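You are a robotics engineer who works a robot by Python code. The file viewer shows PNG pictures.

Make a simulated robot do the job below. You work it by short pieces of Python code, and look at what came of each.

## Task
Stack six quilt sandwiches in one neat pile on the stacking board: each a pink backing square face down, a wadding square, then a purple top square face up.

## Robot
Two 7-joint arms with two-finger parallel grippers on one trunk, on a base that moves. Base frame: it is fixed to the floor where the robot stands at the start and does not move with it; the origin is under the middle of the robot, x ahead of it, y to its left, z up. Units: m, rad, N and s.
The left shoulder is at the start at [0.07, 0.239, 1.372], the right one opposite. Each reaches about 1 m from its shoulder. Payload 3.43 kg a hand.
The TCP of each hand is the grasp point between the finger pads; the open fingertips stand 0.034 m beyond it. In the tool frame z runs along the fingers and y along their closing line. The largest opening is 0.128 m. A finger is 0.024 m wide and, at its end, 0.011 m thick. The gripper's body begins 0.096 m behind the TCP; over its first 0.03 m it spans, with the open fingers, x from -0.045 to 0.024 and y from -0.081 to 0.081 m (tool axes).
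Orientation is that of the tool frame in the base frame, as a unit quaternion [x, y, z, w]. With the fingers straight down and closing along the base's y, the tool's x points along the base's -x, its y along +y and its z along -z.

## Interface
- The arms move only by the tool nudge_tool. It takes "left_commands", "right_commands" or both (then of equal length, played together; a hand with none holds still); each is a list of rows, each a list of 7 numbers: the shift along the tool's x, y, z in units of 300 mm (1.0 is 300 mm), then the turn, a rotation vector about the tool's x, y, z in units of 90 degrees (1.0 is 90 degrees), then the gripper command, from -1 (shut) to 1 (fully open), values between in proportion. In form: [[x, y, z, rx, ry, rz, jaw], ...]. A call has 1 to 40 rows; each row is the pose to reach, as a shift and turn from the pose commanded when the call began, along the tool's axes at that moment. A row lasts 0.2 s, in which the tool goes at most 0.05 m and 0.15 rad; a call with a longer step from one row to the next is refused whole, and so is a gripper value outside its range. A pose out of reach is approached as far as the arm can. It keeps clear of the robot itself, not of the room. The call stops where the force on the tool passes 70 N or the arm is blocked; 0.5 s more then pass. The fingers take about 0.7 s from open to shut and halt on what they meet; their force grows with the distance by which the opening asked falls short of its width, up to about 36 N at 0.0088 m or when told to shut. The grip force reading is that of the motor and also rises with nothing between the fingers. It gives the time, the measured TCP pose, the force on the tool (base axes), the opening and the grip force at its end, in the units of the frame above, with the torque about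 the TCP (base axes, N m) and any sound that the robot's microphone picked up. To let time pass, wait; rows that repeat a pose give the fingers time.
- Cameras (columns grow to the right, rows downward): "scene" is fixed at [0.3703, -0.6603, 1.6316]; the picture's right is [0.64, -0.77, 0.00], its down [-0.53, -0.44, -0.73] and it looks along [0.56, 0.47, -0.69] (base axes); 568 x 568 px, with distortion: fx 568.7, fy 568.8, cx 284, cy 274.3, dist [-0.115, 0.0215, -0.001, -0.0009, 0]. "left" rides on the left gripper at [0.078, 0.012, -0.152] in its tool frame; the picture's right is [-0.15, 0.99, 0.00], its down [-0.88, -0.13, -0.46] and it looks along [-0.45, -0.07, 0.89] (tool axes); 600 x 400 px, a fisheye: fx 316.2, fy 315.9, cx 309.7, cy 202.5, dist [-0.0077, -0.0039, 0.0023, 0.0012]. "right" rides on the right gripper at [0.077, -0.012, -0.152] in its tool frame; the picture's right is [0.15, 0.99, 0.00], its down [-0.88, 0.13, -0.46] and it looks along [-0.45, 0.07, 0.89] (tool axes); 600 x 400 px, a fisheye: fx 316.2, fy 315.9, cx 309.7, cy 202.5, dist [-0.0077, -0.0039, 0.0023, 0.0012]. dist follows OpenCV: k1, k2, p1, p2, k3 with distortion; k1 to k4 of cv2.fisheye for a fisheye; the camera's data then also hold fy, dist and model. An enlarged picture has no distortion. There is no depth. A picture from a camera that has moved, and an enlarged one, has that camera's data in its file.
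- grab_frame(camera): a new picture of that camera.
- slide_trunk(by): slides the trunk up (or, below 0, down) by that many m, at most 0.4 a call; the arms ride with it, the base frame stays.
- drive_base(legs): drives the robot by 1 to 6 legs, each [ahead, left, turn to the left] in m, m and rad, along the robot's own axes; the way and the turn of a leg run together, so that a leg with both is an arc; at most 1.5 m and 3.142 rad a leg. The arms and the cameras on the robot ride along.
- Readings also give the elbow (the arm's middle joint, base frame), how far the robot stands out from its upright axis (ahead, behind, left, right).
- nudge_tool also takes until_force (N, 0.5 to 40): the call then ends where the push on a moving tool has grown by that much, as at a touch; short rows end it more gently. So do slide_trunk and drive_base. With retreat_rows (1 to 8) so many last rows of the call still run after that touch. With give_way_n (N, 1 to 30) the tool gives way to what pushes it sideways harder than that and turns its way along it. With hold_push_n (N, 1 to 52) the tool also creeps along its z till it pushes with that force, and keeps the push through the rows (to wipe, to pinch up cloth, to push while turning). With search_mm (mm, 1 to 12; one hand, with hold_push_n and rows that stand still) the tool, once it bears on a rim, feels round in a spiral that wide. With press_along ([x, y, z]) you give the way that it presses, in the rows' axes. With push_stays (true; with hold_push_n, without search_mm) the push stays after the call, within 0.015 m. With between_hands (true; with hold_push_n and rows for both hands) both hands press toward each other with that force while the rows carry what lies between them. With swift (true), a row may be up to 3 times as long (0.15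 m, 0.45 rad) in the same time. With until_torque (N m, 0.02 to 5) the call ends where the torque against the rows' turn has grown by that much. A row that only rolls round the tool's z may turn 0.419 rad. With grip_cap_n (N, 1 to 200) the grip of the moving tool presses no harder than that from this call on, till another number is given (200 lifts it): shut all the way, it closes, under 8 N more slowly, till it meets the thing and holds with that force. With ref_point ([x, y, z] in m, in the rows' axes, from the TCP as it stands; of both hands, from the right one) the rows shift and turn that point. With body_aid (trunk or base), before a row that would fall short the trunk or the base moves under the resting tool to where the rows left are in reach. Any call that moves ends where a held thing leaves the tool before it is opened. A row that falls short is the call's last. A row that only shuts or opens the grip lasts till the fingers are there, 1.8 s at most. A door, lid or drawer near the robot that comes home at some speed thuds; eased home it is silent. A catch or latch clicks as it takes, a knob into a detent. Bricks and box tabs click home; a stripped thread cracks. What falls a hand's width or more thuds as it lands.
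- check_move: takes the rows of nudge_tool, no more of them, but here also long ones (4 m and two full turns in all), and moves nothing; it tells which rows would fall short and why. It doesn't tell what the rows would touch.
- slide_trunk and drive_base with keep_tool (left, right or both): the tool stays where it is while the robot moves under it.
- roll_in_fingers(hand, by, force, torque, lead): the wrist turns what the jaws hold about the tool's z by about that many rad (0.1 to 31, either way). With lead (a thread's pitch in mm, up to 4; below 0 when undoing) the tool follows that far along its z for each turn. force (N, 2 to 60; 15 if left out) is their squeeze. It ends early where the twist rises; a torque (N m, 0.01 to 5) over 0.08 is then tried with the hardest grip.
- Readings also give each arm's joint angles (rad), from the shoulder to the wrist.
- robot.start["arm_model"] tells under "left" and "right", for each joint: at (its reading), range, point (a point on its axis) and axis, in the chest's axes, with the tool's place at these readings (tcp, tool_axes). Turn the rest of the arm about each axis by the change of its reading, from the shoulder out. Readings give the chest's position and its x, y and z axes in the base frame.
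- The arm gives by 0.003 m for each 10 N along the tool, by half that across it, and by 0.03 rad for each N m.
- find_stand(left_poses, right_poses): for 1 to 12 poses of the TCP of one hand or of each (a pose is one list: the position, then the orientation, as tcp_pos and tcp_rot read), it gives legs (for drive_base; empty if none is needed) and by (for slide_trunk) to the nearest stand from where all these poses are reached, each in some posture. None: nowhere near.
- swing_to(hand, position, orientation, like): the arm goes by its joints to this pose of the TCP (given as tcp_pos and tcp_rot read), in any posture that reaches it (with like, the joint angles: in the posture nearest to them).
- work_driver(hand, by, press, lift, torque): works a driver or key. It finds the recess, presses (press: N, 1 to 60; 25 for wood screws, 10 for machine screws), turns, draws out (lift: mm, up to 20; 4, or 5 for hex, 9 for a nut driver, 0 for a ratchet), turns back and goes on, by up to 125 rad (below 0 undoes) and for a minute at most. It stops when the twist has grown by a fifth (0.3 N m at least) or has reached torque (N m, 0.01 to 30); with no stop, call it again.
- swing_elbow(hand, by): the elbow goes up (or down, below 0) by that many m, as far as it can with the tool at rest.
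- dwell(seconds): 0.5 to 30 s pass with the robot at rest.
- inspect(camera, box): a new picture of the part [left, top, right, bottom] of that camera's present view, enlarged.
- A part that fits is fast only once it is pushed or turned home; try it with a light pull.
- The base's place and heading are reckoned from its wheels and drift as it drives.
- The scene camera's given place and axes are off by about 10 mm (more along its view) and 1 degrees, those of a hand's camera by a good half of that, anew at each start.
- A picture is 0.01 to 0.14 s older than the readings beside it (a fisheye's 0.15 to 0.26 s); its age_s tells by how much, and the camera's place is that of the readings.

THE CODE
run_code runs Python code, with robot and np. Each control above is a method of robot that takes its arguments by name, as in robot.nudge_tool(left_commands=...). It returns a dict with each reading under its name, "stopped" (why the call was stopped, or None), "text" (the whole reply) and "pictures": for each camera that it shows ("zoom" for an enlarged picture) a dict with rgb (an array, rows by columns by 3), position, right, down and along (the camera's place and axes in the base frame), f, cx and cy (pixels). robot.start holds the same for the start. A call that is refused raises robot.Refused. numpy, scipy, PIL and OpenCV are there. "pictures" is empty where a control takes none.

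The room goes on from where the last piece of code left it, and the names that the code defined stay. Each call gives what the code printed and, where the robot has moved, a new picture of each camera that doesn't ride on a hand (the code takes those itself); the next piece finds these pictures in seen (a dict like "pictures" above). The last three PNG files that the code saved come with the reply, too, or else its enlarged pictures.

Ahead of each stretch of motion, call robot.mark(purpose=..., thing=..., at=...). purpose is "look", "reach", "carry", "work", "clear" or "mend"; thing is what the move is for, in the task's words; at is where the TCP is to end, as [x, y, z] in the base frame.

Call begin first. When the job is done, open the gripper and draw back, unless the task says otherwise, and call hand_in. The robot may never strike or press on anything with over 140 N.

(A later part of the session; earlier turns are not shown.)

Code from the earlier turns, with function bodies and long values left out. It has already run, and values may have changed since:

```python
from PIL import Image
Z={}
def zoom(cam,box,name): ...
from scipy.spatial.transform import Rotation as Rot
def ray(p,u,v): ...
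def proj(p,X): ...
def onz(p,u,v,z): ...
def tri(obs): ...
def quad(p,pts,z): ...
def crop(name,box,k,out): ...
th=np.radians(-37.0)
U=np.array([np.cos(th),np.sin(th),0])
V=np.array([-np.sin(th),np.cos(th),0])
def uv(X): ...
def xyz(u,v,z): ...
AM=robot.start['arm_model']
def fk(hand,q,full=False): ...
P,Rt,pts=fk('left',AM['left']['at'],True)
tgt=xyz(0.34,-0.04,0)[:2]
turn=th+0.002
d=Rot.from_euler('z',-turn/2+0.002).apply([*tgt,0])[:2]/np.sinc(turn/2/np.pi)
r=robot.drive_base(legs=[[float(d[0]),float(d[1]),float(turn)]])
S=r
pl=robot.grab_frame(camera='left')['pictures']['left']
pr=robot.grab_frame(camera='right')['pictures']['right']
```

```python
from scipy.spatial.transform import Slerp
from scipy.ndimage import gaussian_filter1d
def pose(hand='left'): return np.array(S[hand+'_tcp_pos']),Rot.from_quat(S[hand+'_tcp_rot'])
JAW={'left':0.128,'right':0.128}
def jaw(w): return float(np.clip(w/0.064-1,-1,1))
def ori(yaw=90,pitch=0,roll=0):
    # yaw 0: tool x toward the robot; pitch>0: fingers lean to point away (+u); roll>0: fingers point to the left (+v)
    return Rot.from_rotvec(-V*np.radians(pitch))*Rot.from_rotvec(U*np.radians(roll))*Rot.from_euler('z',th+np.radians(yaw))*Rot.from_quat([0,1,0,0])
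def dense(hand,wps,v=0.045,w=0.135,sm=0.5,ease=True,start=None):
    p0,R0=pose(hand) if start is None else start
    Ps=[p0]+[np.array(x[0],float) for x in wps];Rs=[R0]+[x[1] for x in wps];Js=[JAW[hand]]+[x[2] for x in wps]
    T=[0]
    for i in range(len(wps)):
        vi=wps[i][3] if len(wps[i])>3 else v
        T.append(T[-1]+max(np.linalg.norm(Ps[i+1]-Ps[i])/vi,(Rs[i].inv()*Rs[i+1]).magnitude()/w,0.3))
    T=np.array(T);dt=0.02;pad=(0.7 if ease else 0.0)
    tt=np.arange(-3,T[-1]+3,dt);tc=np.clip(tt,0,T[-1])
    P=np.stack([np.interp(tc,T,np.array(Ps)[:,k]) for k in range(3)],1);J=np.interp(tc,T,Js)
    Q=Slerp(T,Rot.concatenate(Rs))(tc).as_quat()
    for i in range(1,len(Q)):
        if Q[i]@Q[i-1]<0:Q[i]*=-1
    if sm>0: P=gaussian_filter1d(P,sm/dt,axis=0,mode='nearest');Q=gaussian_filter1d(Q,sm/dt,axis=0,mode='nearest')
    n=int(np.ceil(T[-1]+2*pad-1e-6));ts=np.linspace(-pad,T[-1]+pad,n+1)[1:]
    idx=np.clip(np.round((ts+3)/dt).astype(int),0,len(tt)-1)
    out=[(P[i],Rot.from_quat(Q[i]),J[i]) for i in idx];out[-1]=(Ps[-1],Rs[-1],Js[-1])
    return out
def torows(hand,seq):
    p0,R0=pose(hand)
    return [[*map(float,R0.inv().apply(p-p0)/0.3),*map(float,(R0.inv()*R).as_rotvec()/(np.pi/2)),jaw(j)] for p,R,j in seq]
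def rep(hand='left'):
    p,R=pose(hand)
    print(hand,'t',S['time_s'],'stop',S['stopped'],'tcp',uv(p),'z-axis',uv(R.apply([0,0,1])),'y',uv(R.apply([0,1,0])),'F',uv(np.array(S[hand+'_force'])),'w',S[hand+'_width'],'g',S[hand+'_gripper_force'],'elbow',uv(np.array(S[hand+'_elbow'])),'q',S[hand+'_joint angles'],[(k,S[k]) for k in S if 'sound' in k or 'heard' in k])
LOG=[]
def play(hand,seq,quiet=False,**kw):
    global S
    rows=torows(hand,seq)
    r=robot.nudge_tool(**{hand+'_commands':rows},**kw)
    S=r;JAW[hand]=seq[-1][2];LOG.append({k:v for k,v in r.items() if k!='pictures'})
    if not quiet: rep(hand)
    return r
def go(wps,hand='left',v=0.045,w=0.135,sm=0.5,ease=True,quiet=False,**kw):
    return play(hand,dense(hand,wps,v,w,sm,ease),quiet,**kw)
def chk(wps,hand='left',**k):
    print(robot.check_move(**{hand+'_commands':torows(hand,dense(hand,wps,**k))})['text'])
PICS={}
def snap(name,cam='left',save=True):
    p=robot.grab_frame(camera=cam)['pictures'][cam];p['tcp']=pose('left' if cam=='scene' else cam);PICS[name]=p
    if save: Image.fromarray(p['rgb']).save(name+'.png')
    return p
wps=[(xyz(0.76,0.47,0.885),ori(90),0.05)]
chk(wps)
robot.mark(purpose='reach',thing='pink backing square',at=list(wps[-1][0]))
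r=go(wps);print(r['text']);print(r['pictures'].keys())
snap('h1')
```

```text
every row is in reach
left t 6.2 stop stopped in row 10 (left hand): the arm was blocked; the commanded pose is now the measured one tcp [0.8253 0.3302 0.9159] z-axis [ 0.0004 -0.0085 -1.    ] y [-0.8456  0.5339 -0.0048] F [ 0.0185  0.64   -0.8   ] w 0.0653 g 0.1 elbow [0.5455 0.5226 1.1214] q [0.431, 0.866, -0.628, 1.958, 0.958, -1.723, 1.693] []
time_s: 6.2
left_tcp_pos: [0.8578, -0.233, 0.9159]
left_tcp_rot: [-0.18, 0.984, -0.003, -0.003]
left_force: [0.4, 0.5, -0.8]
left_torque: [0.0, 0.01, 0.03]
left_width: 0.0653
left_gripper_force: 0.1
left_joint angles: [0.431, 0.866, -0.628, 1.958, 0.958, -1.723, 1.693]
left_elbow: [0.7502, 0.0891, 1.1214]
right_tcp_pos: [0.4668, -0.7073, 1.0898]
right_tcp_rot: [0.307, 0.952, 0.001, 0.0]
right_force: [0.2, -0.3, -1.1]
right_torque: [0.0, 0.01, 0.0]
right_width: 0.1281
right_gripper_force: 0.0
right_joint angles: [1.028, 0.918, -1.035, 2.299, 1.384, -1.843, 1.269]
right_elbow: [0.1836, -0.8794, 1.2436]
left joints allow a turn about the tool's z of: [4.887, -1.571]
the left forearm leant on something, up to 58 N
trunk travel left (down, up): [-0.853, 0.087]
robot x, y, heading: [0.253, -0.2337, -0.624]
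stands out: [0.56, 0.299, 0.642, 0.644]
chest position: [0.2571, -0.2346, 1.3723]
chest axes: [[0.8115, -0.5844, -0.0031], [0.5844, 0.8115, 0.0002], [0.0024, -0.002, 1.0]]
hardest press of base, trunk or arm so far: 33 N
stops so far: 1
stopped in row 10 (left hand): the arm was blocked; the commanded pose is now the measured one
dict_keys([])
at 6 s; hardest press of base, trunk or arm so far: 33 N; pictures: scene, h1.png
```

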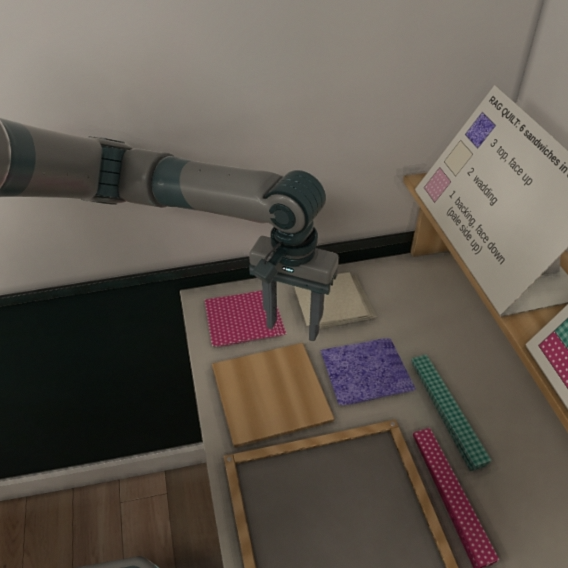

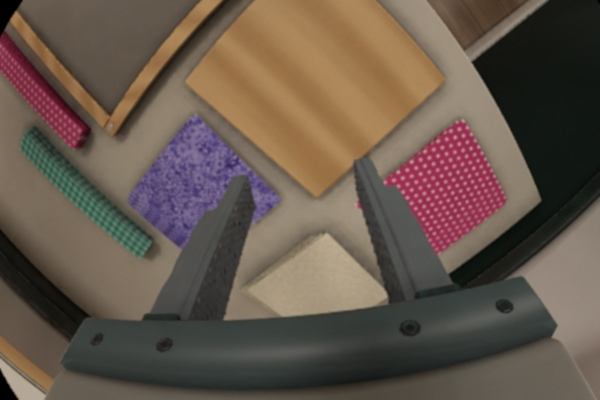

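```python
c=robot.check_move(left_commands=torows('left',dense('left',[(xyz(0.85,0.2,0.92),ori(60),0.05)])))
print(c)
zoom('left',[120,100,290,270],'p2');zoom('left',[350,105,520,275],'k2');zoom('left',[180,0,450,270],'b2');zoom('left',[235,200,395,360],'w2')
import os
for n in ['p2','k2','w2']: Image.fromarray(Z[n]['rgb']).save(n+'.png')
```

```text
{'stopped': None, 'text': 'every row is in reach', 'every row is in reach': '', 'pictures': {}}
at 6 s; hardest press of base, trunk or arm so far: 33 N; pictures: scene, p2.png, k2.png, w2.png
```

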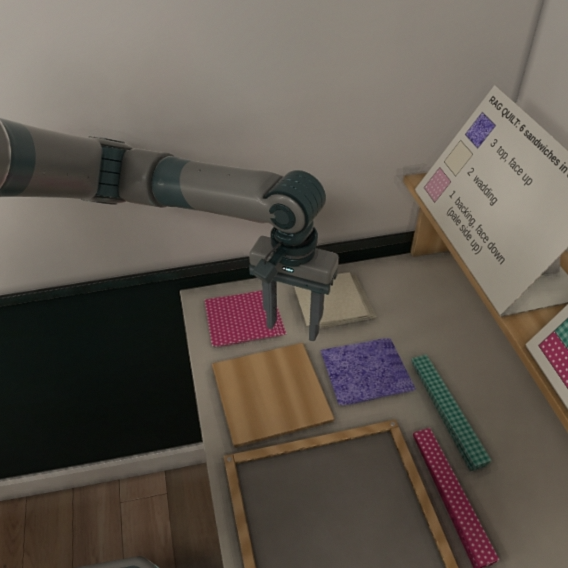

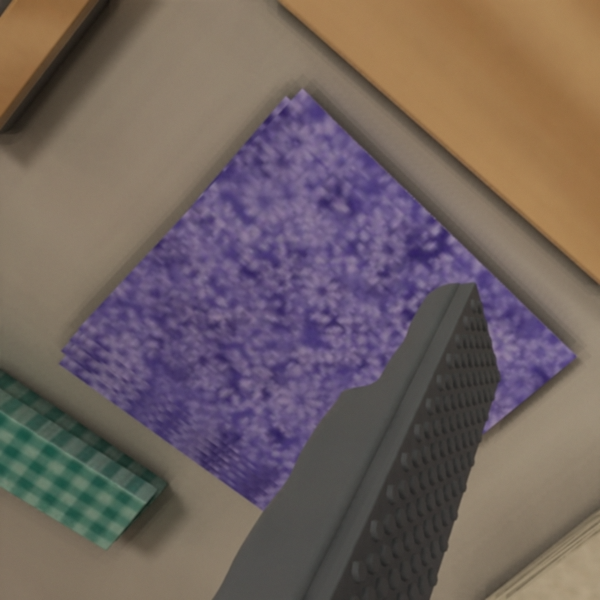

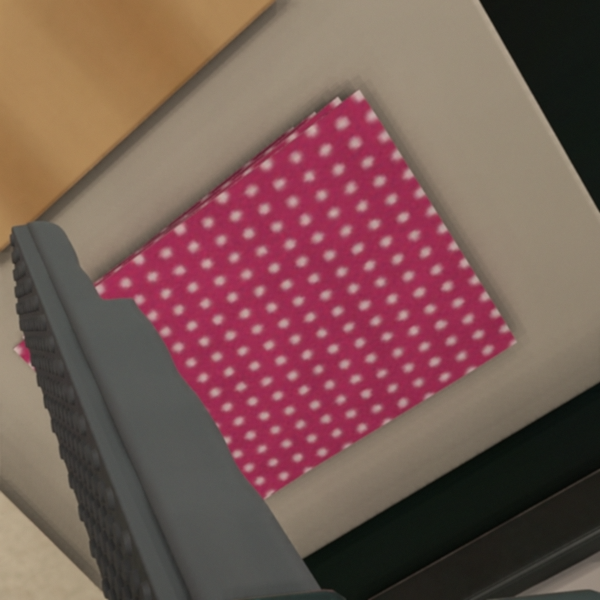

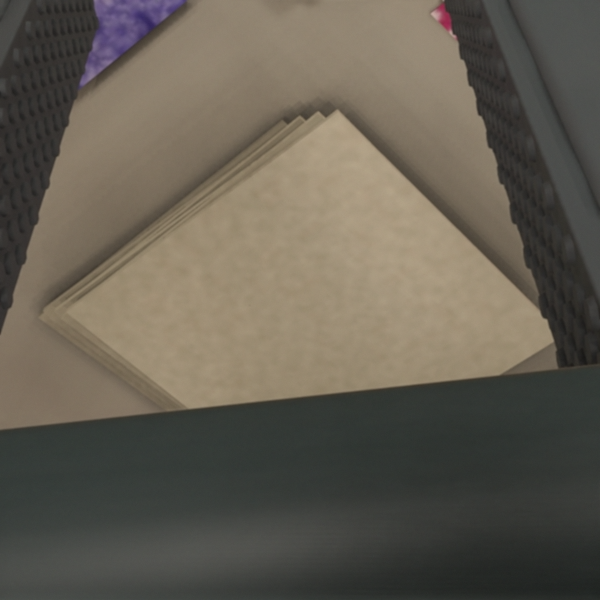

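View /workdir/runs/start0/b2.png

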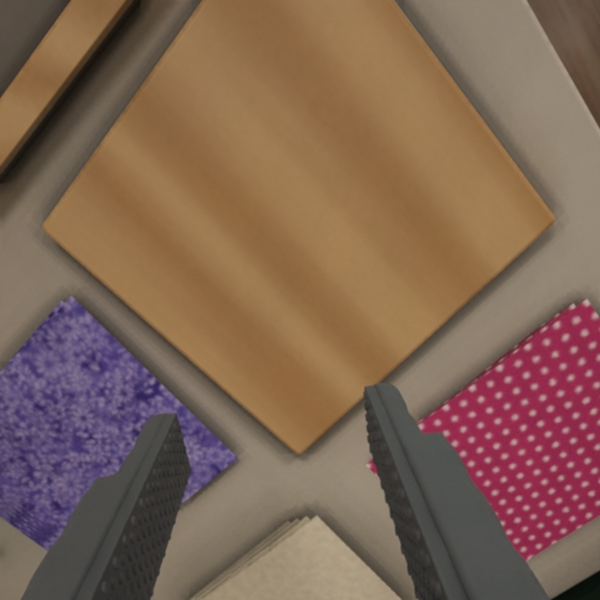

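```python
from scipy.optimize import least_squares
# name: list of (picture, group, u, v); groups: S scene, L0/R0 before the drive, L1 after it
OB={
'kNR':[('pink','S',97,429),('r1','R0',474,334),('l1','L0',169,177),('lk','L1',268,217),('k2','L1',359,90)],
'kNL':[('pink','S',55,167),('l1','L0',441,281),('lk','L1',497,171),('k2','L1',517,341)],
'kFRb':[('pink','S',520,362),('lk','L1',188,515),('lw','L1',249,54),('k2','L1',12,349)],
'wNR':[('wad','S',134,396),('lw','L1',251,169),('w2','L1',338,110),('lk','L1',187,573)],
'wNL':[('wad','S',53,148),('lw','L1',593,117)],
'wFR':[('wad','S',480,339),('lw','L1',167,472),('w2','L1',66,313)],
'wFL':[('wad','S',376,99),('lw','L1',452,436)],
'wFRb':[('wad','S',532,351),('lw','L1',138,499),('w2','L1',39,316)],
'pNR':[('purp','S',127,452),('lp','L1',83,176),('p2','L1',302,88)],
'pNL':[('purp','S',30,159),('lp','L1',474,118),('p2','L1',576,356)],
'bNR':[('board','S',118,485),('r1','R0',215,139),('l2','L0',366,223)],
'bNL':[('board','S',34,156),('r1','R0',434,296),('lk','L1',198,213),('b2','L1',555,218)],
'bFR':[('board','S',521,376),('r1','R0',39,322),('l2','L0',361,370),('b2','L1',43,226)],
'bFL':[('board','S',397,71),('lk','L1',143,553),('b2','L1',300,455),('lw','L1',160,133)],
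'nail':[('board','S',99.5,542),('r1','R0',192,105),('l2','L0',327,202)],
}
def corr(p,c):
    R=np.stack([p['right'],p['down'],p['along']],1);q=dict(p)
    q['position']=np.array(p['position'])+R@c[:3];R2=R@Rot.from_rotvec(c[3:]).as_matrix()
    q['right'],q['down'],q['along']=R2.T;return q
def drift(p,d):
    q=dict(p);R=Rot.from_euler('z',d[2]);c=np.array([0.253,-0.234,0])
    q['position']=R.apply(p['position']-c)+c+[d[0],d[1],0]
    for k in ['right','down','along']: q[k]=R.apply(p[k])
    return q
names=list(OB);X0=np.array([tri([(Z[n],u,v) for n,g,u,v in OB[k]])[0] for k in names])
def resid(x):
    cs,cl,cr,d=x[:6],x[6:12],x[12:18],x[18:21];X=x[21:].reshape(-1,3);out=[]
    for k,P in zip(names,X):
        for n,g,u,v in OB[k]:
            p=corr(Z[n],{'S':cs,'L':cl,'R':cr}[g[0]])
            if g[-1]=='0': p=drift(p,d)
            out+=list((proj(p,P)[0]-[u,v])/1.5)
    out+=list(cs/[.01,.01,.02,.017,.017,.017])+list(cl/([.004]*3+[.008]*3))+list(cr/([.004]*3+[.008]*3))+list(d/[.01,.01,.015])
    D=dict(zip(names,X))
    for g in [['kNR','kNL'],['wNR','wNL','wFR','wFL'],['pNR','pNL','kNR'],['bNR','bNL','bFR','bFL']]:
        out+=[(D[a][2]-D[g[0]][2])/0.0005 for a in g[1:]]
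    return np.array(out)
sol=least_squares(resid,np.r_[np.zeros(21),X0.ravel()],loss='soft_l1')
x=sol.x;print(x[:6],x[6:12],x[12:18],x[18:21],np.sqrt(np.mean(sol.fun**2)))
D=dict(zip(names,x[21:].reshape(-1,3)))
for k in names: print(k,uv(D[k]))
for a,b in [('kNR','kNL'),('wNR','wNL'),('wNR','wFR'),('wFL','wFR'),('pNR','pNL'),('bNR','bNL'),('bNR','bFR'),('bFL','bFR')]: print(a,b,np.linalg.norm(D[a]-D[b]))
CS,CL,CR=x[:6].copy(),x[6:12].copy(),x[12:18].copy()
```

```text
[-0.0091 -0.001   0.0054 -0.0027 -0.0181 -0.0176] [ 0.0025 -0.001  -0.0009  0.0005  0.001   0.0029] [-0.0036  0.0009  0.0008 -0.0015 -0.0024  0.003 ] [0.0008 0.0022 0.0061] 0.6579451396363909
kNR [0.6886 0.4185 0.7679]
kNL [0.6868 0.5458 0.7681]
kFRb [0.8379 0.4227 0.7639]
wNR [0.8788 0.4241 0.7788]
wNL [0.8771 0.5527 0.7788]
wFR [1.0066 0.4265 0.7789]
wFL [1.0049 0.555  0.7789]
wFRb [1.0276 0.4288 0.765 ]
pNR [0.8943 0.2394 0.7679]
pNL [0.893  0.3666 0.7679]
bNR [0.6993 0.1935 0.7731]
bNL [0.6841 0.3707 0.7731]
bFR [0.8775 0.2096 0.7733]
bFL [0.8615 0.3876 0.7731]
nail [0.6889 0.1669 0.7777]
kNR kNL 0.12722274148619073
wNR wNL 0.1286602311914449
wNR wFR 0.12779558452514342
wFL wFR 0.12851438203149368
pNR pNL 0.12718493985764642
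bNR bNL 0.17787362536782417
bNR bFR 0.17892529417322878
bFL bFR 0.17867115792586094
at 6 s; hardest press of base, trunk or arm so far: 33 N; pictures: none, as the robot has not moved
```

```python
def drive_to(u,v,hrel):
    global S
    bx,by,bh=S['robot x, y, heading'];turn=th+np.radians(hrel)-bh
    dd=xyz(u,v,0)-[bx,by,0]
    d=Rot.from_euler('z',-bh-turn/2).apply(dd)[:2]/np.sinc(turn/2/np.pi)
    S=robot.drive_base(legs=[[float(d[0]),float(d[1]),float(turn)]]);print(d,turn,S['stopped'],S['robot x, y, heading'])
    sh=np.array(S['chest position'])+np.array(S['chest axes']).T@[0.0647,0.2406,0];print('shoulder',uv(sh));rep()
robot.mark(purpose='mend',thing='left elbow off the wall',at=list(xyz(0.906,0.06,0.916)))
drive_to(0.34,-0.16,-15)
snap('h2')
```

```text
[ 0.0124 -0.1255] -0.2835712110370513 None [0.1763, -0.3313, -0.916]
shoulder [0.4686 0.0546 1.3714]
left t 8.0 stop None tcp [0.9079 0.0519 0.9161] z-axis [-0.0006 -0.0056 -1.    ] y [-0.6577  0.7532 -0.0039] F [-0.897 -1.302  1.   ] w 0.0653 g 0.1 elbow [0.6943 0.3159 1.1194] q [0.431, 0.866, -0.628, 1.958, 0.956, -1.724, 1.693] []
at 8 s; hardest press of base, trunk or arm so far: 33 N; pictures: scene, h2.png
```

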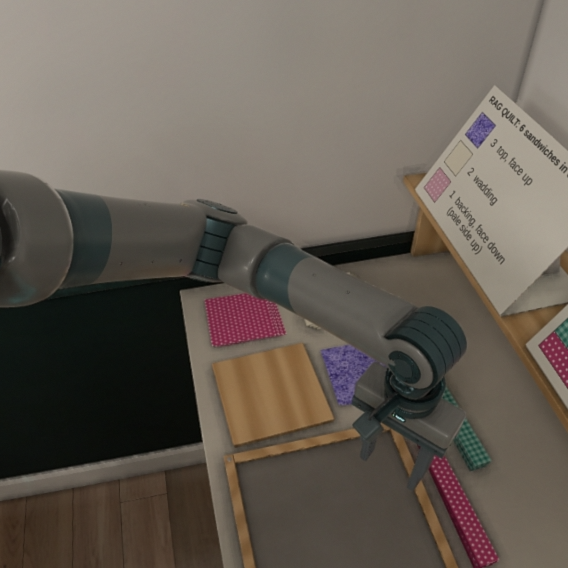

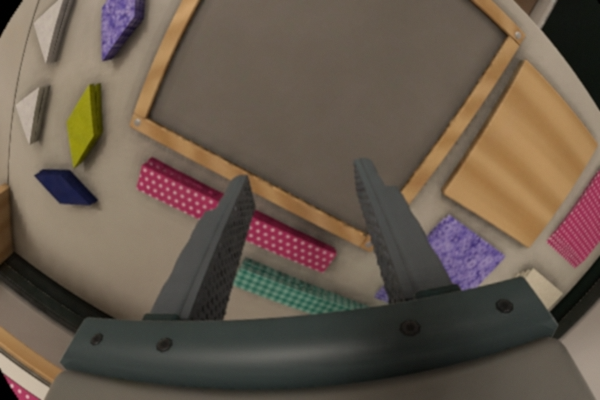

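```python
wps=[(xyz(0.76,0.40,0.885),ori(85),0.05),(xyz(0.725,0.483,0.835),ori(90),0.05)]
chk(wps)
robot.mark(purpose='reach',thing='pink backing square',at=list(xyz(0.725,0.483,0.802)))
r=go(wps)
snap('h3')
```

```text
every row is in reach
left t 11.9 stop None tcp [0.7243 0.4826 0.8355] z-axis [ 0.0018 -0.0009 -1.    ] y [-1.     -0.0014 -0.0018] F [-0.0197 -0.14    0.5   ] w 0.0499 g 0.1 elbow [0.6134 0.4595 1.3951] q [-0.443, 1.7, -0.846, 1.611, 1.847, -0.283, 1.642] []
at 12 s; hardest press of base, trunk or arm so far: 33 N; pictures: scene, h3.png
```

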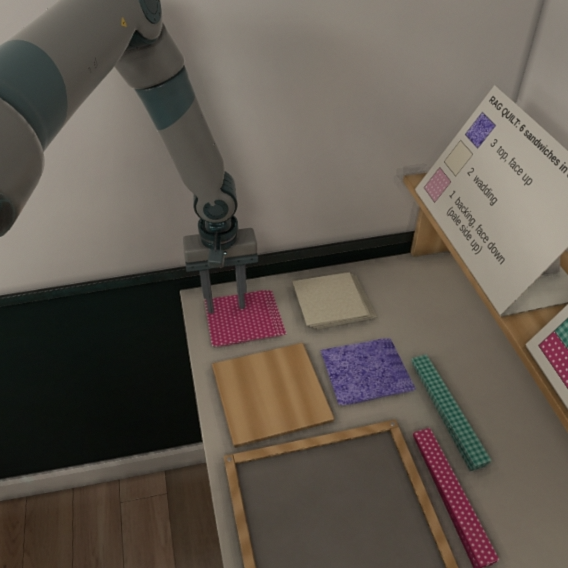

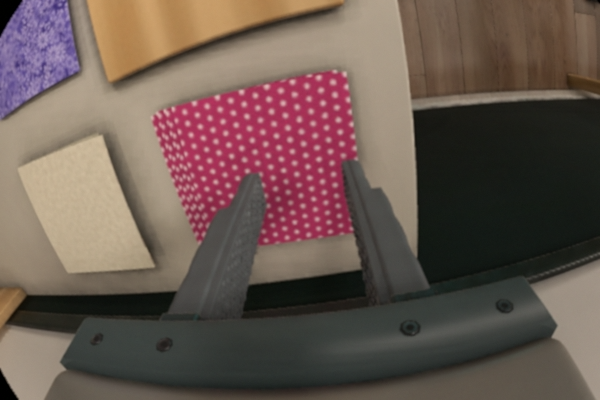

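```python
zoom('left',[140,40,380,280],'k3');zoom('left',[310,55,370,115],'k3a');zoom('left',[140,85,200,145],'k3b')
for k in ['kNR','kNL','kFRb']: print(k,proj(corr(Z['k3'],CL),D[k]))
```

```text
kNR [[511.8542 120.3341]]
kNL [[547.196 470.34 ]]
kFRb [[ 60.8117 206.5731]]
at 12 s; hardest press of base, trunk or arm so far: 33 N; pictures: k3.png, k3a.png, k3b.png
```

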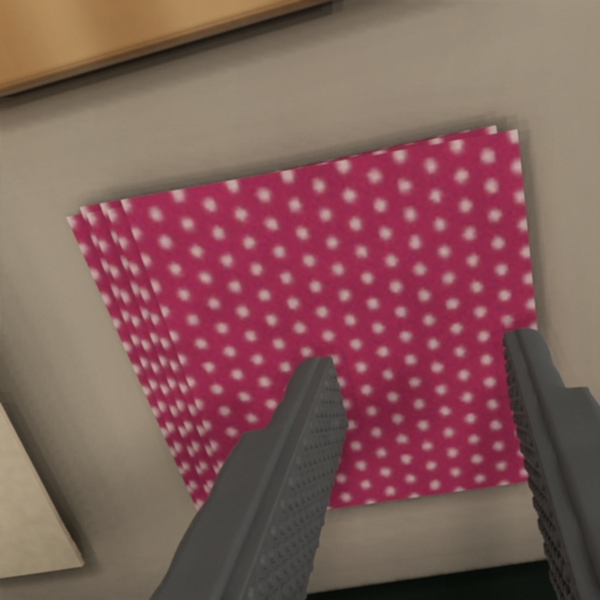

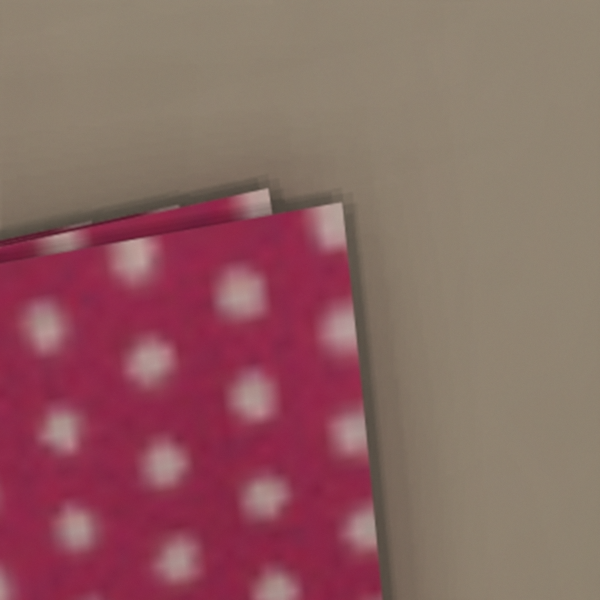

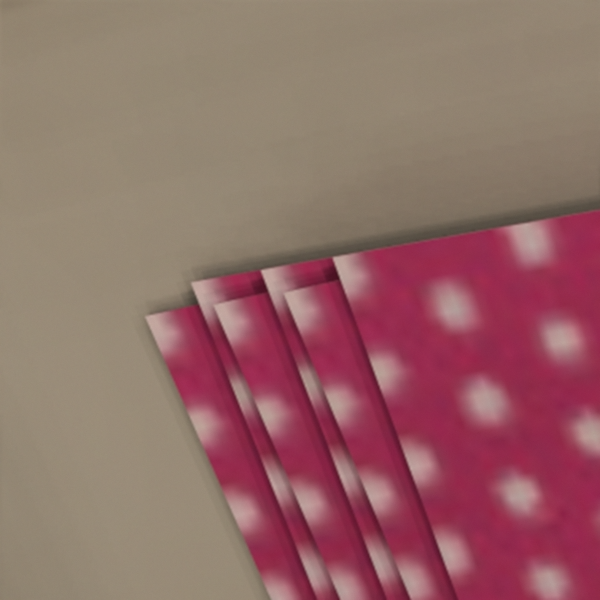

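```python
def Q(name,pts,z):
    P=uv(np.array([onz(corr(Z[name],CL),u,v,z) for u,v in pts]));print(name,P.round(4).tolist());return P
Q('k3a',[(343,203),(269,189)],0.768);Q('k3b',[(333,256),(285,291),(261,269),(214,303),(191,281),(145,316)],0.768)
robot.mark(purpose='reach',thing='pink backing square',at=list(xyz(0.732,0.483,0.802)))
go([(xyz(0.732,0.483,0.809),ori(90),0.04)],v=0.02)
p,R=pose()
r=play('left',[(p,R,0.04)]*6,hold_push_n=4);print(r['text'])
snap('h4')
```

```text
k3a [[0.6872, 0.4214, 0.768], [0.6936, 0.4193, 0.768]]
k3b [[0.8155, 0.4231, 0.768], [0.8212, 0.4255, 0.768], [0.8226, 0.4232, 0.768], [0.8282, 0.4255, 0.768], [0.8296, 0.4233, 0.768], [0.8352, 0.4257, 0.768]]
left t 13.0 stop None tcp [0.7325 0.4837 0.8097] z-axis [-0.0009 -0.0018 -1.    ] y [-1.     -0.0023  0.0009] F [ 0.4213 -0.559   0.    ] w 0.0396 g 0.0 elbow [0.6    0.4636 1.3589] q [-0.429, 1.611, -0.784, 1.536, 1.772, -0.363, 1.656] []
left t 14.7 stop None tcp [0.7318 0.4838 0.8013] z-axis [-0.0009 -0.0018 -1.    ] y [-1.     -0.0023  0.0009] F [-0.5    -0.0011  0.5   ] w 0.0396 g 0.1 elbow [0.5975 0.4641 1.3488] q [-0.424, 1.585, -0.775, 1.517, 1.749, -0.379, 1.66] []
time_s: 14.7
left_tcp_pos: [0.8756, -0.054, 0.8013]
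left_tcp_rot: [-0.447, 0.894, 0.0, -0.001]
left_force: [-0.4, 0.3, 0.5]
left_mean force: [-0.12, 0.0, -0.05]
left_torque: [0.01, 0.02, 0.01]
left_width: 0.0396
left_gripper_force: 0.1
left_joint angles: [-0.424, 1.585, -0.775, 1.517, 1.749, -0.379, 1.66]
left_elbow: [0.7565, 0.0111, 1.3488]
right_tcp_pos: [0.2454, -0.8469, 1.089]
right_tcp_rot: [0.441, 0.897, 0.001, -0.001]
right_force: [-0.1, -0.2, 0.1]
right_mean force: [0.03, -0.04, -0.31]
right_torque: [-0.05, 0.04, 0.0]
right_width: 0.1281
right_gripper_force: 0.1
right_joint angles: [1.03, 0.918, -1.04, 2.295, 1.382, -1.84, 1.265]
right_elbow: [-0.0749, -0.9299, 1.2433]
left joints allow a turn about the tool's z of: [4.538, -1.222]
trunk travel left (down, up): [-0.853, 0.087]
robot x, y, heading: [0.1765, -0.3311, -0.916]
stands out: [0.501, 0.299, 0.771, 0.642]
chest position: [0.1801, -0.3324, 1.3732]
chest axes: [[0.6108, -0.7918, -0.0023], [0.7918, 0.6108, -0.0012], [0.0023, -0.0011, 1.0]]
hardest press of base, trunk or arm so far: 33 N
stops so far: 1
at 15 s; hardest press of base, trunk or arm so far: 33 N; pictures: scene, h4.png
```

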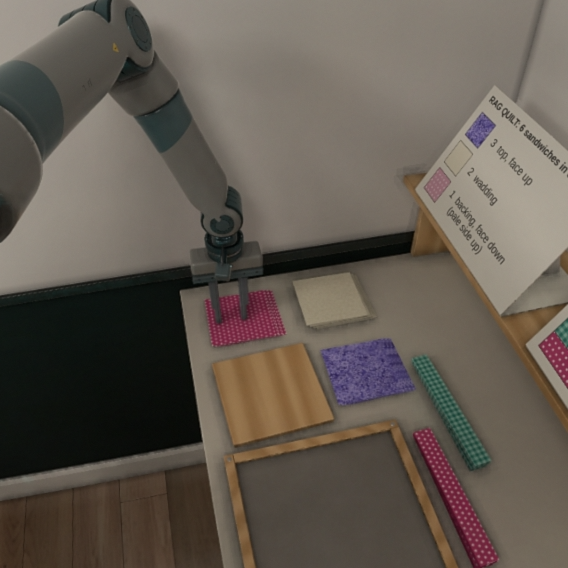

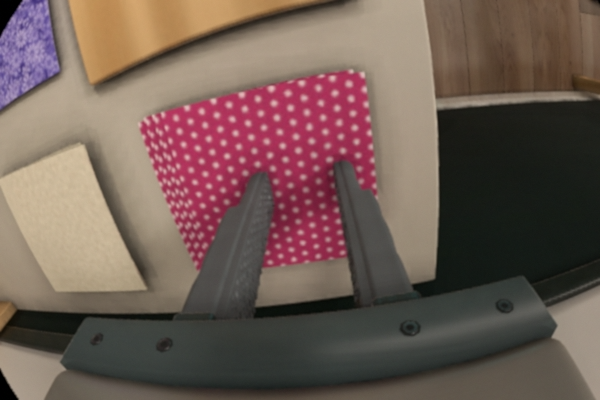

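```python
p,R=pose()
r=play('left',[(p,R,0.04)]*6,hold_push_n=4);print(r['left_mean force'],r['left_torque'])
snap('h4');zoom('left',[220,90,400,270],'k4')
```

```text
left t 16.0 stop None tcp [0.732  0.4831 0.7993] z-axis [ 0.  0. -1.] y [-1.     -0.0023  0.    ] F [-0.4213  0.559   4.3   ] w 0.0395 g 0.1 elbow [0.5959 0.4607 1.3452] q [-0.421, 1.578, -0.771, 1.511, 1.738, -0.38, 1.665] []
[0.02, 0.29, 2.38] [0.02, 0.0, 0.01]
at 16 s; hardest press of base, trunk or arm so far: 33 N; pictures: scene, h4.png, k4.png
```

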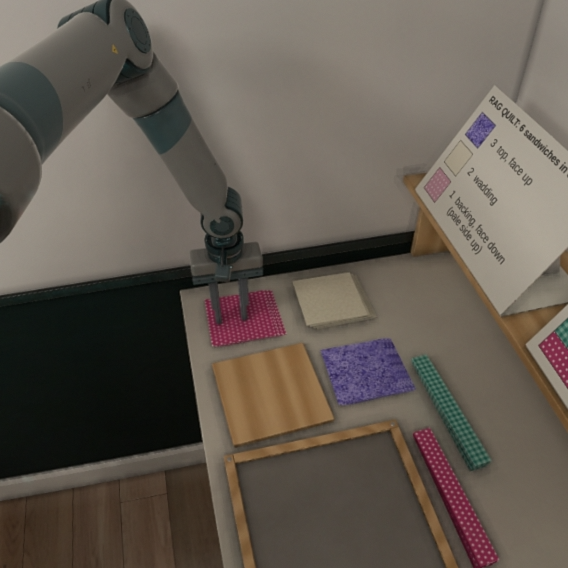

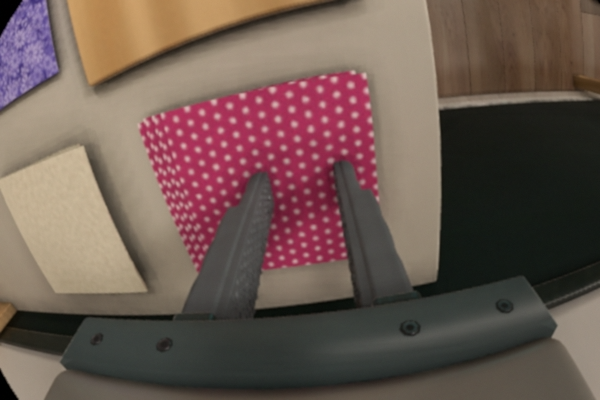

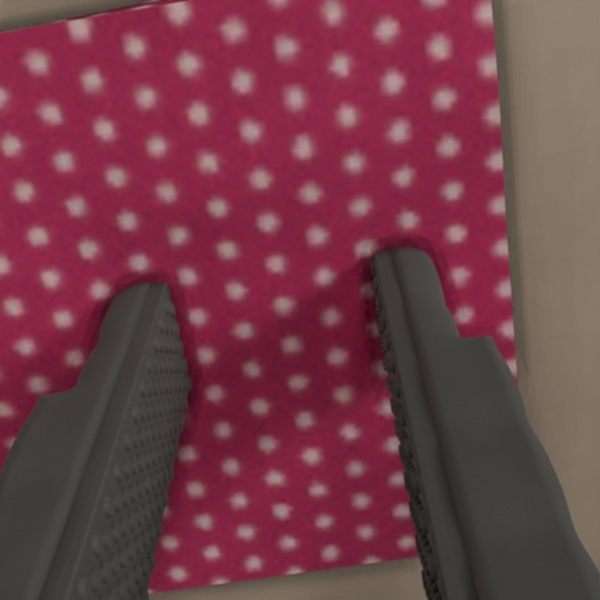

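```python
p,R=pose()
robot.mark(purpose='work',thing='pink backing square',at=list(p))
r=play('left',[(p,R,w) for w in [0.032,0.024,0.016,0.008,0,0,0]],hold_push_n=4);print(r['text'])
snap('h5');zoom('left',[130,50,400,320],'k5');zoom('scene',[195,270,295,370],'s5')
```

```text
left t 18.6 stop None tcp [0.7323 0.4832 0.7993] z-axis [-0.0027 -0.0009 -1.    ] y [-1.     -0.0014  0.0027] F [-1.0011  0.4977  4.    ] w 0.0022 g 29.6 elbow [0.5959 0.4607 1.3452] q [-0.421, 1.578, -0.771, 1.511, 1.733, -0.382, 1.667] []
time_s: 18.6
left_tcp_pos: [0.8757, -0.0548, 0.7993]
left_tcp_rot: [-0.447, 0.895, 0.001, -0.001]
left_force: [-0.5, 1.0, 4.0]
left_mean force: [-0.02, -0.16, 3.95]
left_torque: [0.03, -0.02, 0.03]
left_width: 0.0022
left_gripper_force: 29.6
left_joint angles: [-0.421, 1.578, -0.771, 1.511, 1.733, -0.382, 1.667]
left_elbow: [0.7532, 0.0093, 1.3452]
right_tcp_pos: [0.2451, -0.847, 1.0889]
right_tcp_rot: [0.441, 0.897, 0.001, -0.001]
right_force: [0.5, 0.4, -0.5]
right_mean force: [0.22, 0.1, 0.03]
right_torque: [0.01, 0.03, -0.01]
right_width: 0.1281
right_gripper_force: 0.1
right_joint angles: [1.03, 0.918, -1.04, 2.295, 1.382, -1.84, 1.265]
right_elbow: [-0.0749, -0.9299, 1.2433]
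left joints allow a turn about the tool's z of: [4.712, -1.222]
trunk travel left (down, up): [-0.853, 0.087]
robot x, y, heading: [0.1764, -0.3311, -0.914]
stands out: [0.501, 0.299, 0.771, 0.642]
chest position: [0.1779, -0.3321, 1.3742]
chest axes: [[0.6108, -0.7918, -0.0021], [0.7918, 0.6108, -0.0007], [0.0019, -0.0012, 1.0]]
hardest press of base, trunk or arm so far: 33 N
stops so far: 1
at 19 s; hardest press of base, trunk or arm so far: 33 N; pictures: scene, h5.png, k5.png, s5.png
```

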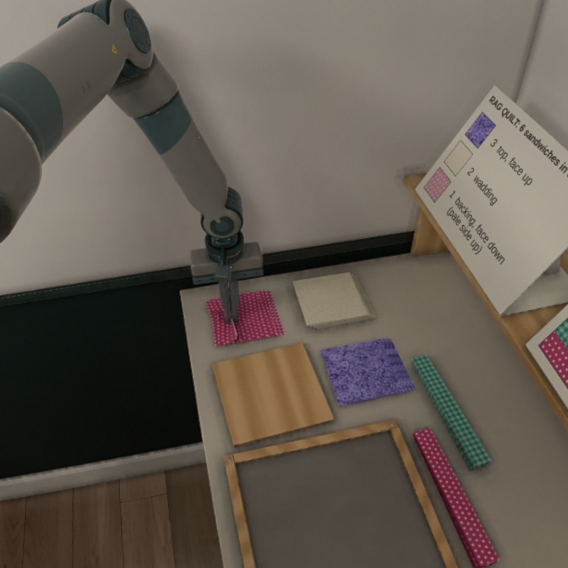

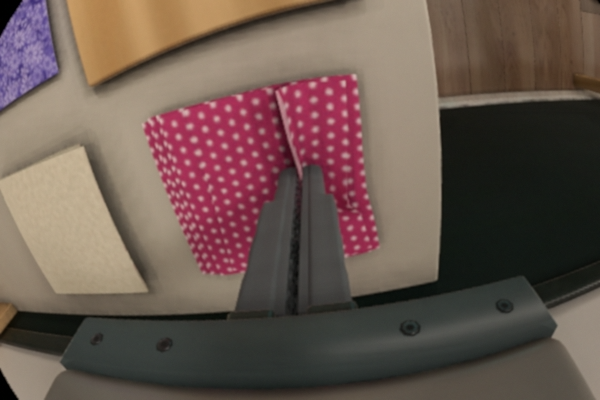

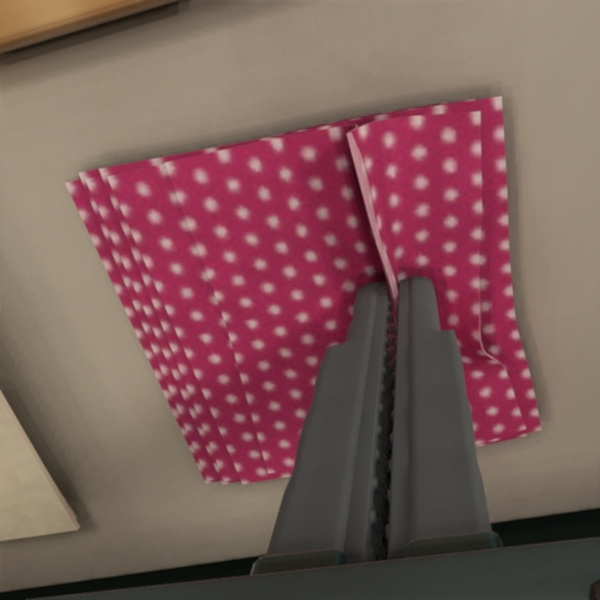

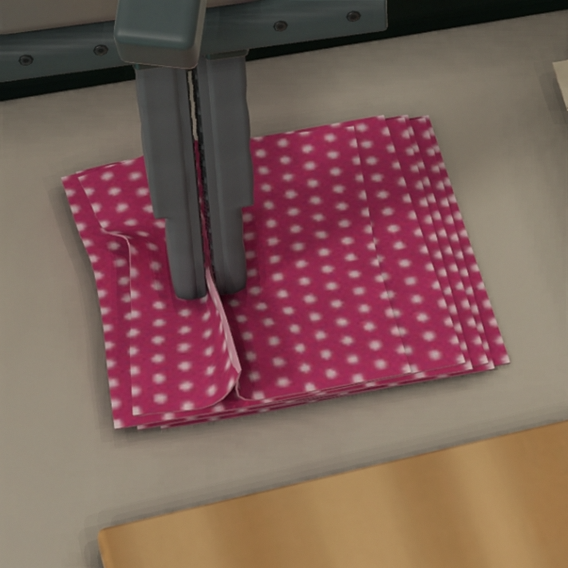

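```python
p,R=pose()
robot.mark(purpose='carry',thing='pink backing square',at=list(p+[0,0,0.12]))
r=go([(p+[0,0,0.03],R,0,0.012),(p+[0,0,0.12],R,0,0.025)])
snap('h6');zoom('left',[130,50,430,350],'k6');zoom('scene',[170,240,300,370],'s6')
```

```text
left t 20.7 stop None tcp [0.7303 0.4822 0.9166] z-axis [-0.0018 -0.0036 -1.    ] y [-1.     -0.0014  0.0018] F [-0.4629  1.279  -0.6   ] w 0.0022 g 30.1 elbow [0.6242 0.4392 1.4763] q [-0.267, 1.892, -1.037, 1.749, 2.098, -0.279, 1.461] []
at 21 s; hardest press of base, trunk or arm so far: 33 N; pictures: scene, h6.png, k6.png, s6.png
```

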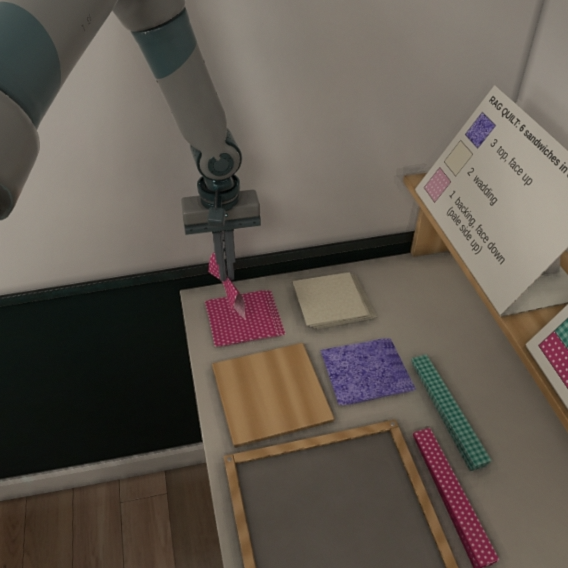

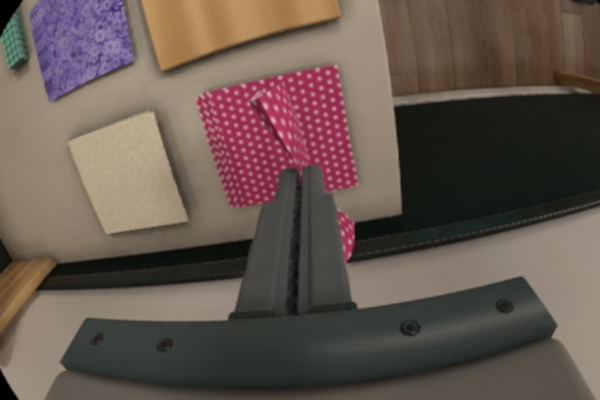

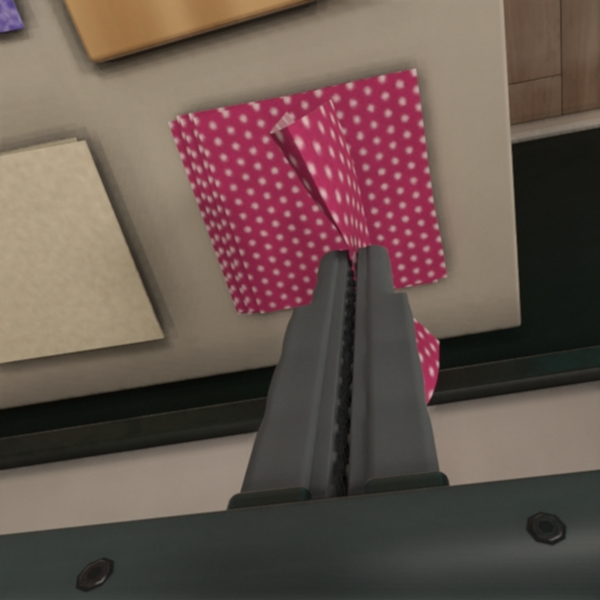

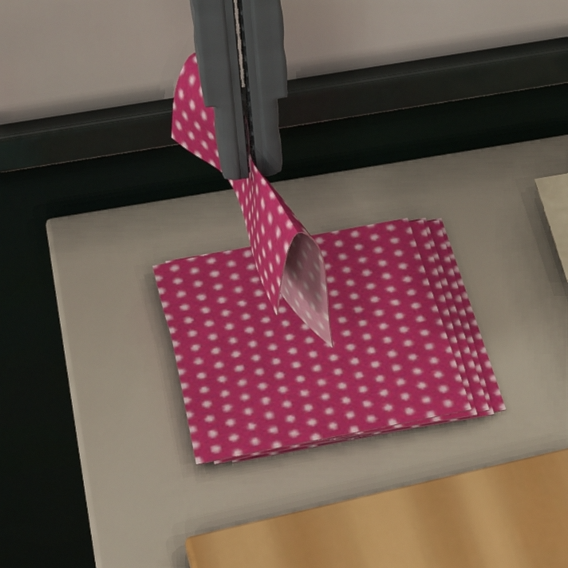

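```python
zoom('scene',[195,240,260,330],'s6b');zoom('left',[235,75,335,175],'k6b')
```

```text
at 21 s; hardest press of base, trunk or arm so far: 33 N; pictures: s6b.png, k6b.png
```

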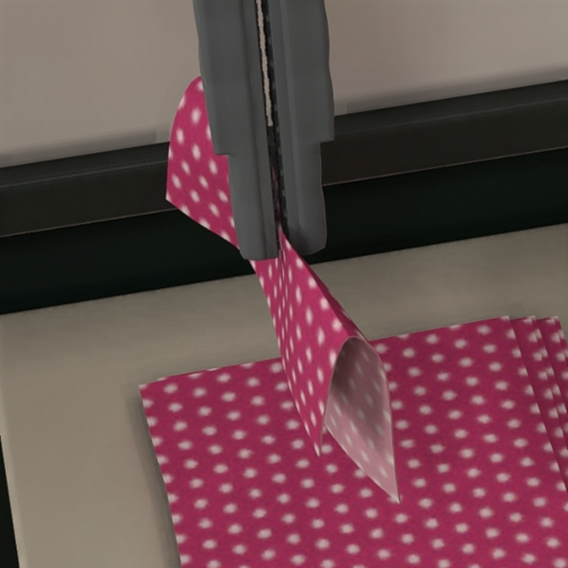

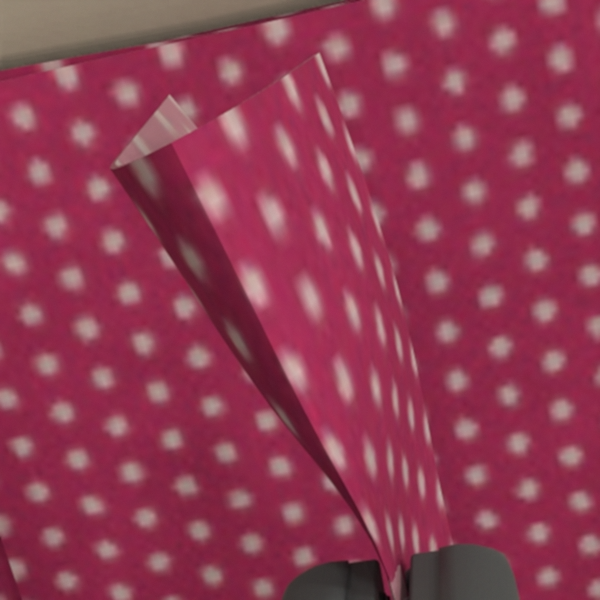

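```python
def SC(p):
    q=corr(p,CS);q['position']=q['position']+xyz(-0.0014,0.003,0);return q
def LC(p): return corr(p,CL)
def T2(a,pa,b,pb):
    X,e=tri([(SC(Z[a]),*pa),(LC(Z[b]),*pb)]);print(uv(X),e);return X
T2('s6b',(318,456),'k6b',(320,53));T2('s6b',(399,502),'k6b',(170,94));T2('s6b',(355,337),'k6b',(150,150));T2('s6b',(167,198),'k6',(428,407))
T2('s6b',(279,258),'k6b',(410,553))
p,R=pose();print(uv(p))
print(robot.check_move(left_commands=torows('left',dense('left',[(xyz(0.76,0.29,0.90),ori(90,-20),0),(xyz(0.80,0.29,0.81),ori(90,-50),0)])))['text'])
print(robot.check_move(left_commands=torows('left',dense('left',[(xyz(0.78,0.32,0.90),ori(0,0,10),0),(xyz(0.78,0.25,0.81),ori(0,0,50),0)])))['text'])
```

```text
[0.7335 0.4217 0.8539] [0.0001, 0.0001]
[0.7568 0.4261 0.8237] [0.0, 0.0]
[0.7476 0.4244 0.8983] [0.0002, 0.0002]
[0.7052 0.6959 0.7102] [0.0, 0.0]
[0.7307 0.4731 0.8864] [0.0003, 0.0003]
[0.7303 0.4822 0.9166]
every row is in reach
every row is in reach
at 21 s; hardest press of base, trunk or arm so far: 33 N; pictures: scene
```

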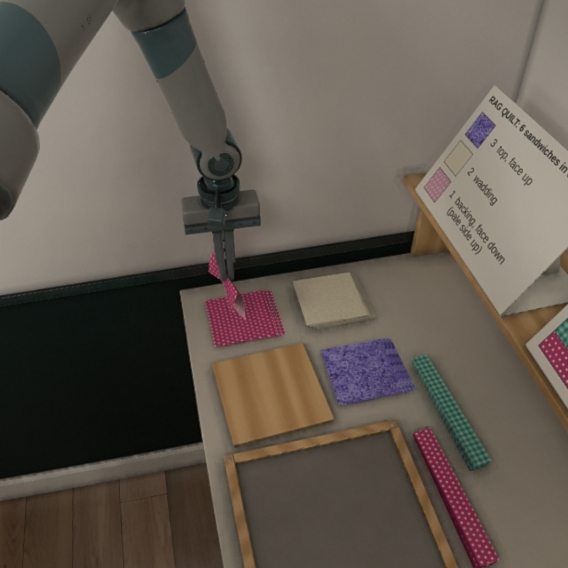

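```python
BC=np.mean([D[k] for k in ['bNR','bNL','bFR','bFL']],0)+xyz(-0.0014,0.003,0);BA=5.1
print(uv(BC))
ZB=0.772
def RB(): return Rot.from_euler('z',np.radians(BA))
def bp(s,t,z):
    P=BC+RB().apply(xyz(s,t,0));P[2]=z;return P
def st(X):
    X=np.array(X);q=uv(RB().inv().apply(X-BC));q[...,2]=X[...,2];return q
def tipwp(P,R,w,*a): return (P-R.apply([0,0,0.034]),R,w,*a)
def bw(s,t,z,pitch,w,*a,yaw=90): return tipwp(bp(s,t,z),RB()*ori(yaw,pitch),w,*a)
wps=[bw(-0.05,0.07,ZB+0.11,-25,0),bw(-0.045,0,ZB+0.075,-48,0)]
chk(wps+[bw(0,0,ZB+0.012,-50,0),bw(0.07,0,ZB+0.03,-50,0)])
robot.mark(purpose='carry',thing='pink backing square',at=list(bw(0,0,ZB+0.012,-50,0)[0]))
go(wps,v=0.035)
snap('h7');zoom('scene',[190,300,350,460],'s7')
```

```text
[0.7792 0.2934 0.7732]
every row is in reach
left t 25.0 stop None tcp [0.7596 0.2959 0.8717] z-axis [-0.7423 -0.0599 -0.6674] y [-0.6645 -0.0617  0.7447] F [ 0.5787  0.5613 -0.5   ] w 0.0022 g 29.9 elbow [0.6833 0.4012 1.2378] q [0.609, 1.222, -1.248, 1.401, 1.742, -1.686, 2.018] []
at 25 s; hardest press of base, trunk or arm so far: 33 N; pictures: scene, h7.png, s7.png
```

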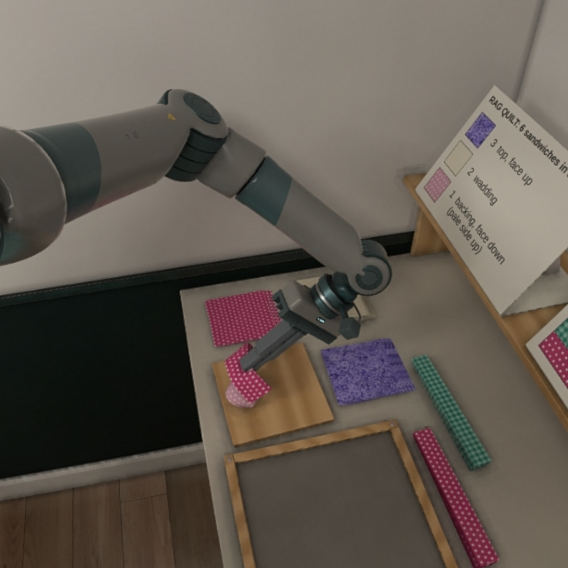

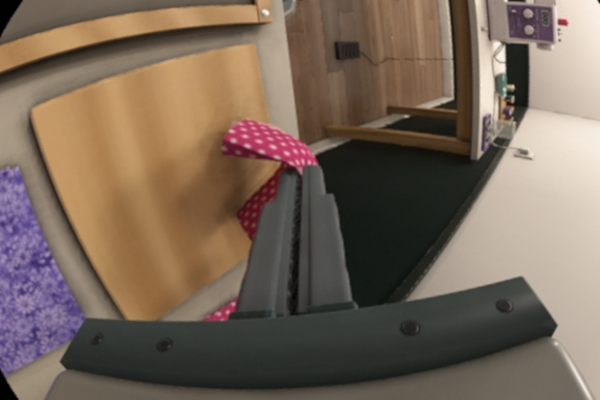

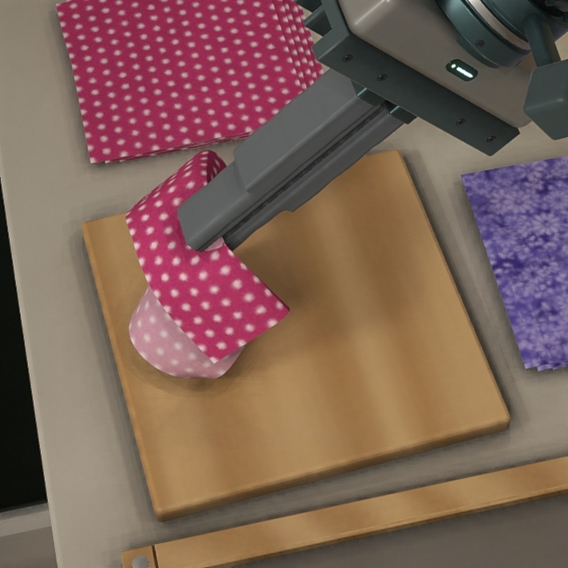

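```python
zoom('scene',[215,335,290,410],'s7b');zoom('left',[200,105,345,250],'k7b')
```

```text
at 25 s; hardest press of base, trunk or arm so far: 33 N; pictures: s7b.png, k7b.png
```

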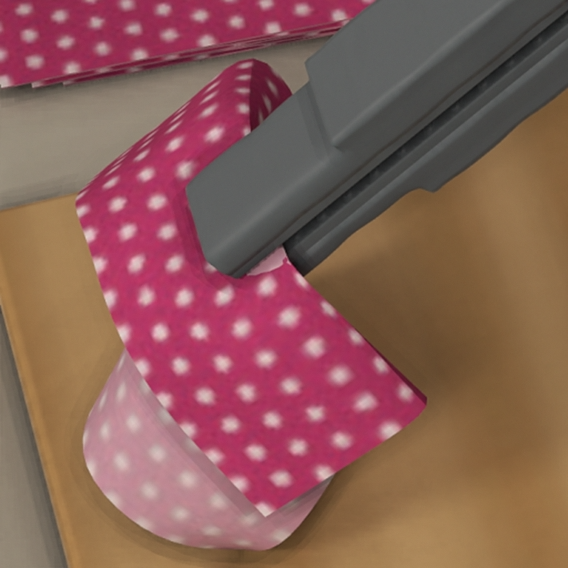

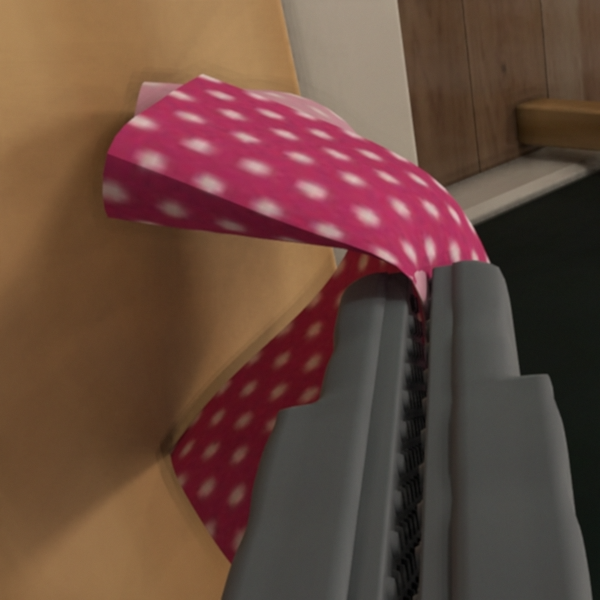

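```python
wps=[bw(-0.05,0,ZB+0.092,-20,0),bw(-0.062,0,ZB+0.078,0,0)]
robot.mark(purpose='mend',thing='pink backing square',at=list(wps[-1][0]))
go(wps,v=0.03)
snap('h8');zoom('scene',[190,300,310,420],'s8');zoom('left',[200,60,400,260],'k8')
```

```text
left t 27.5 stop None tcp [0.7182 0.2863 0.8825] z-axis [-0.0024 -0.0055 -1.    ] y [-0.996  -0.0898  0.0029] F [ 0.221  -0.4595 -1.1   ] w 0.0022 g 29.6 elbow [0.5891 0.4677 1.3776] q [0.372, 1.646, -1.351, 2.173, 0.939, -0.761, 2.744] []
at 28 s; hardest press of base, trunk or arm so far: 33 N; pictures: scene, h8.png, s8.png, k8.png
```

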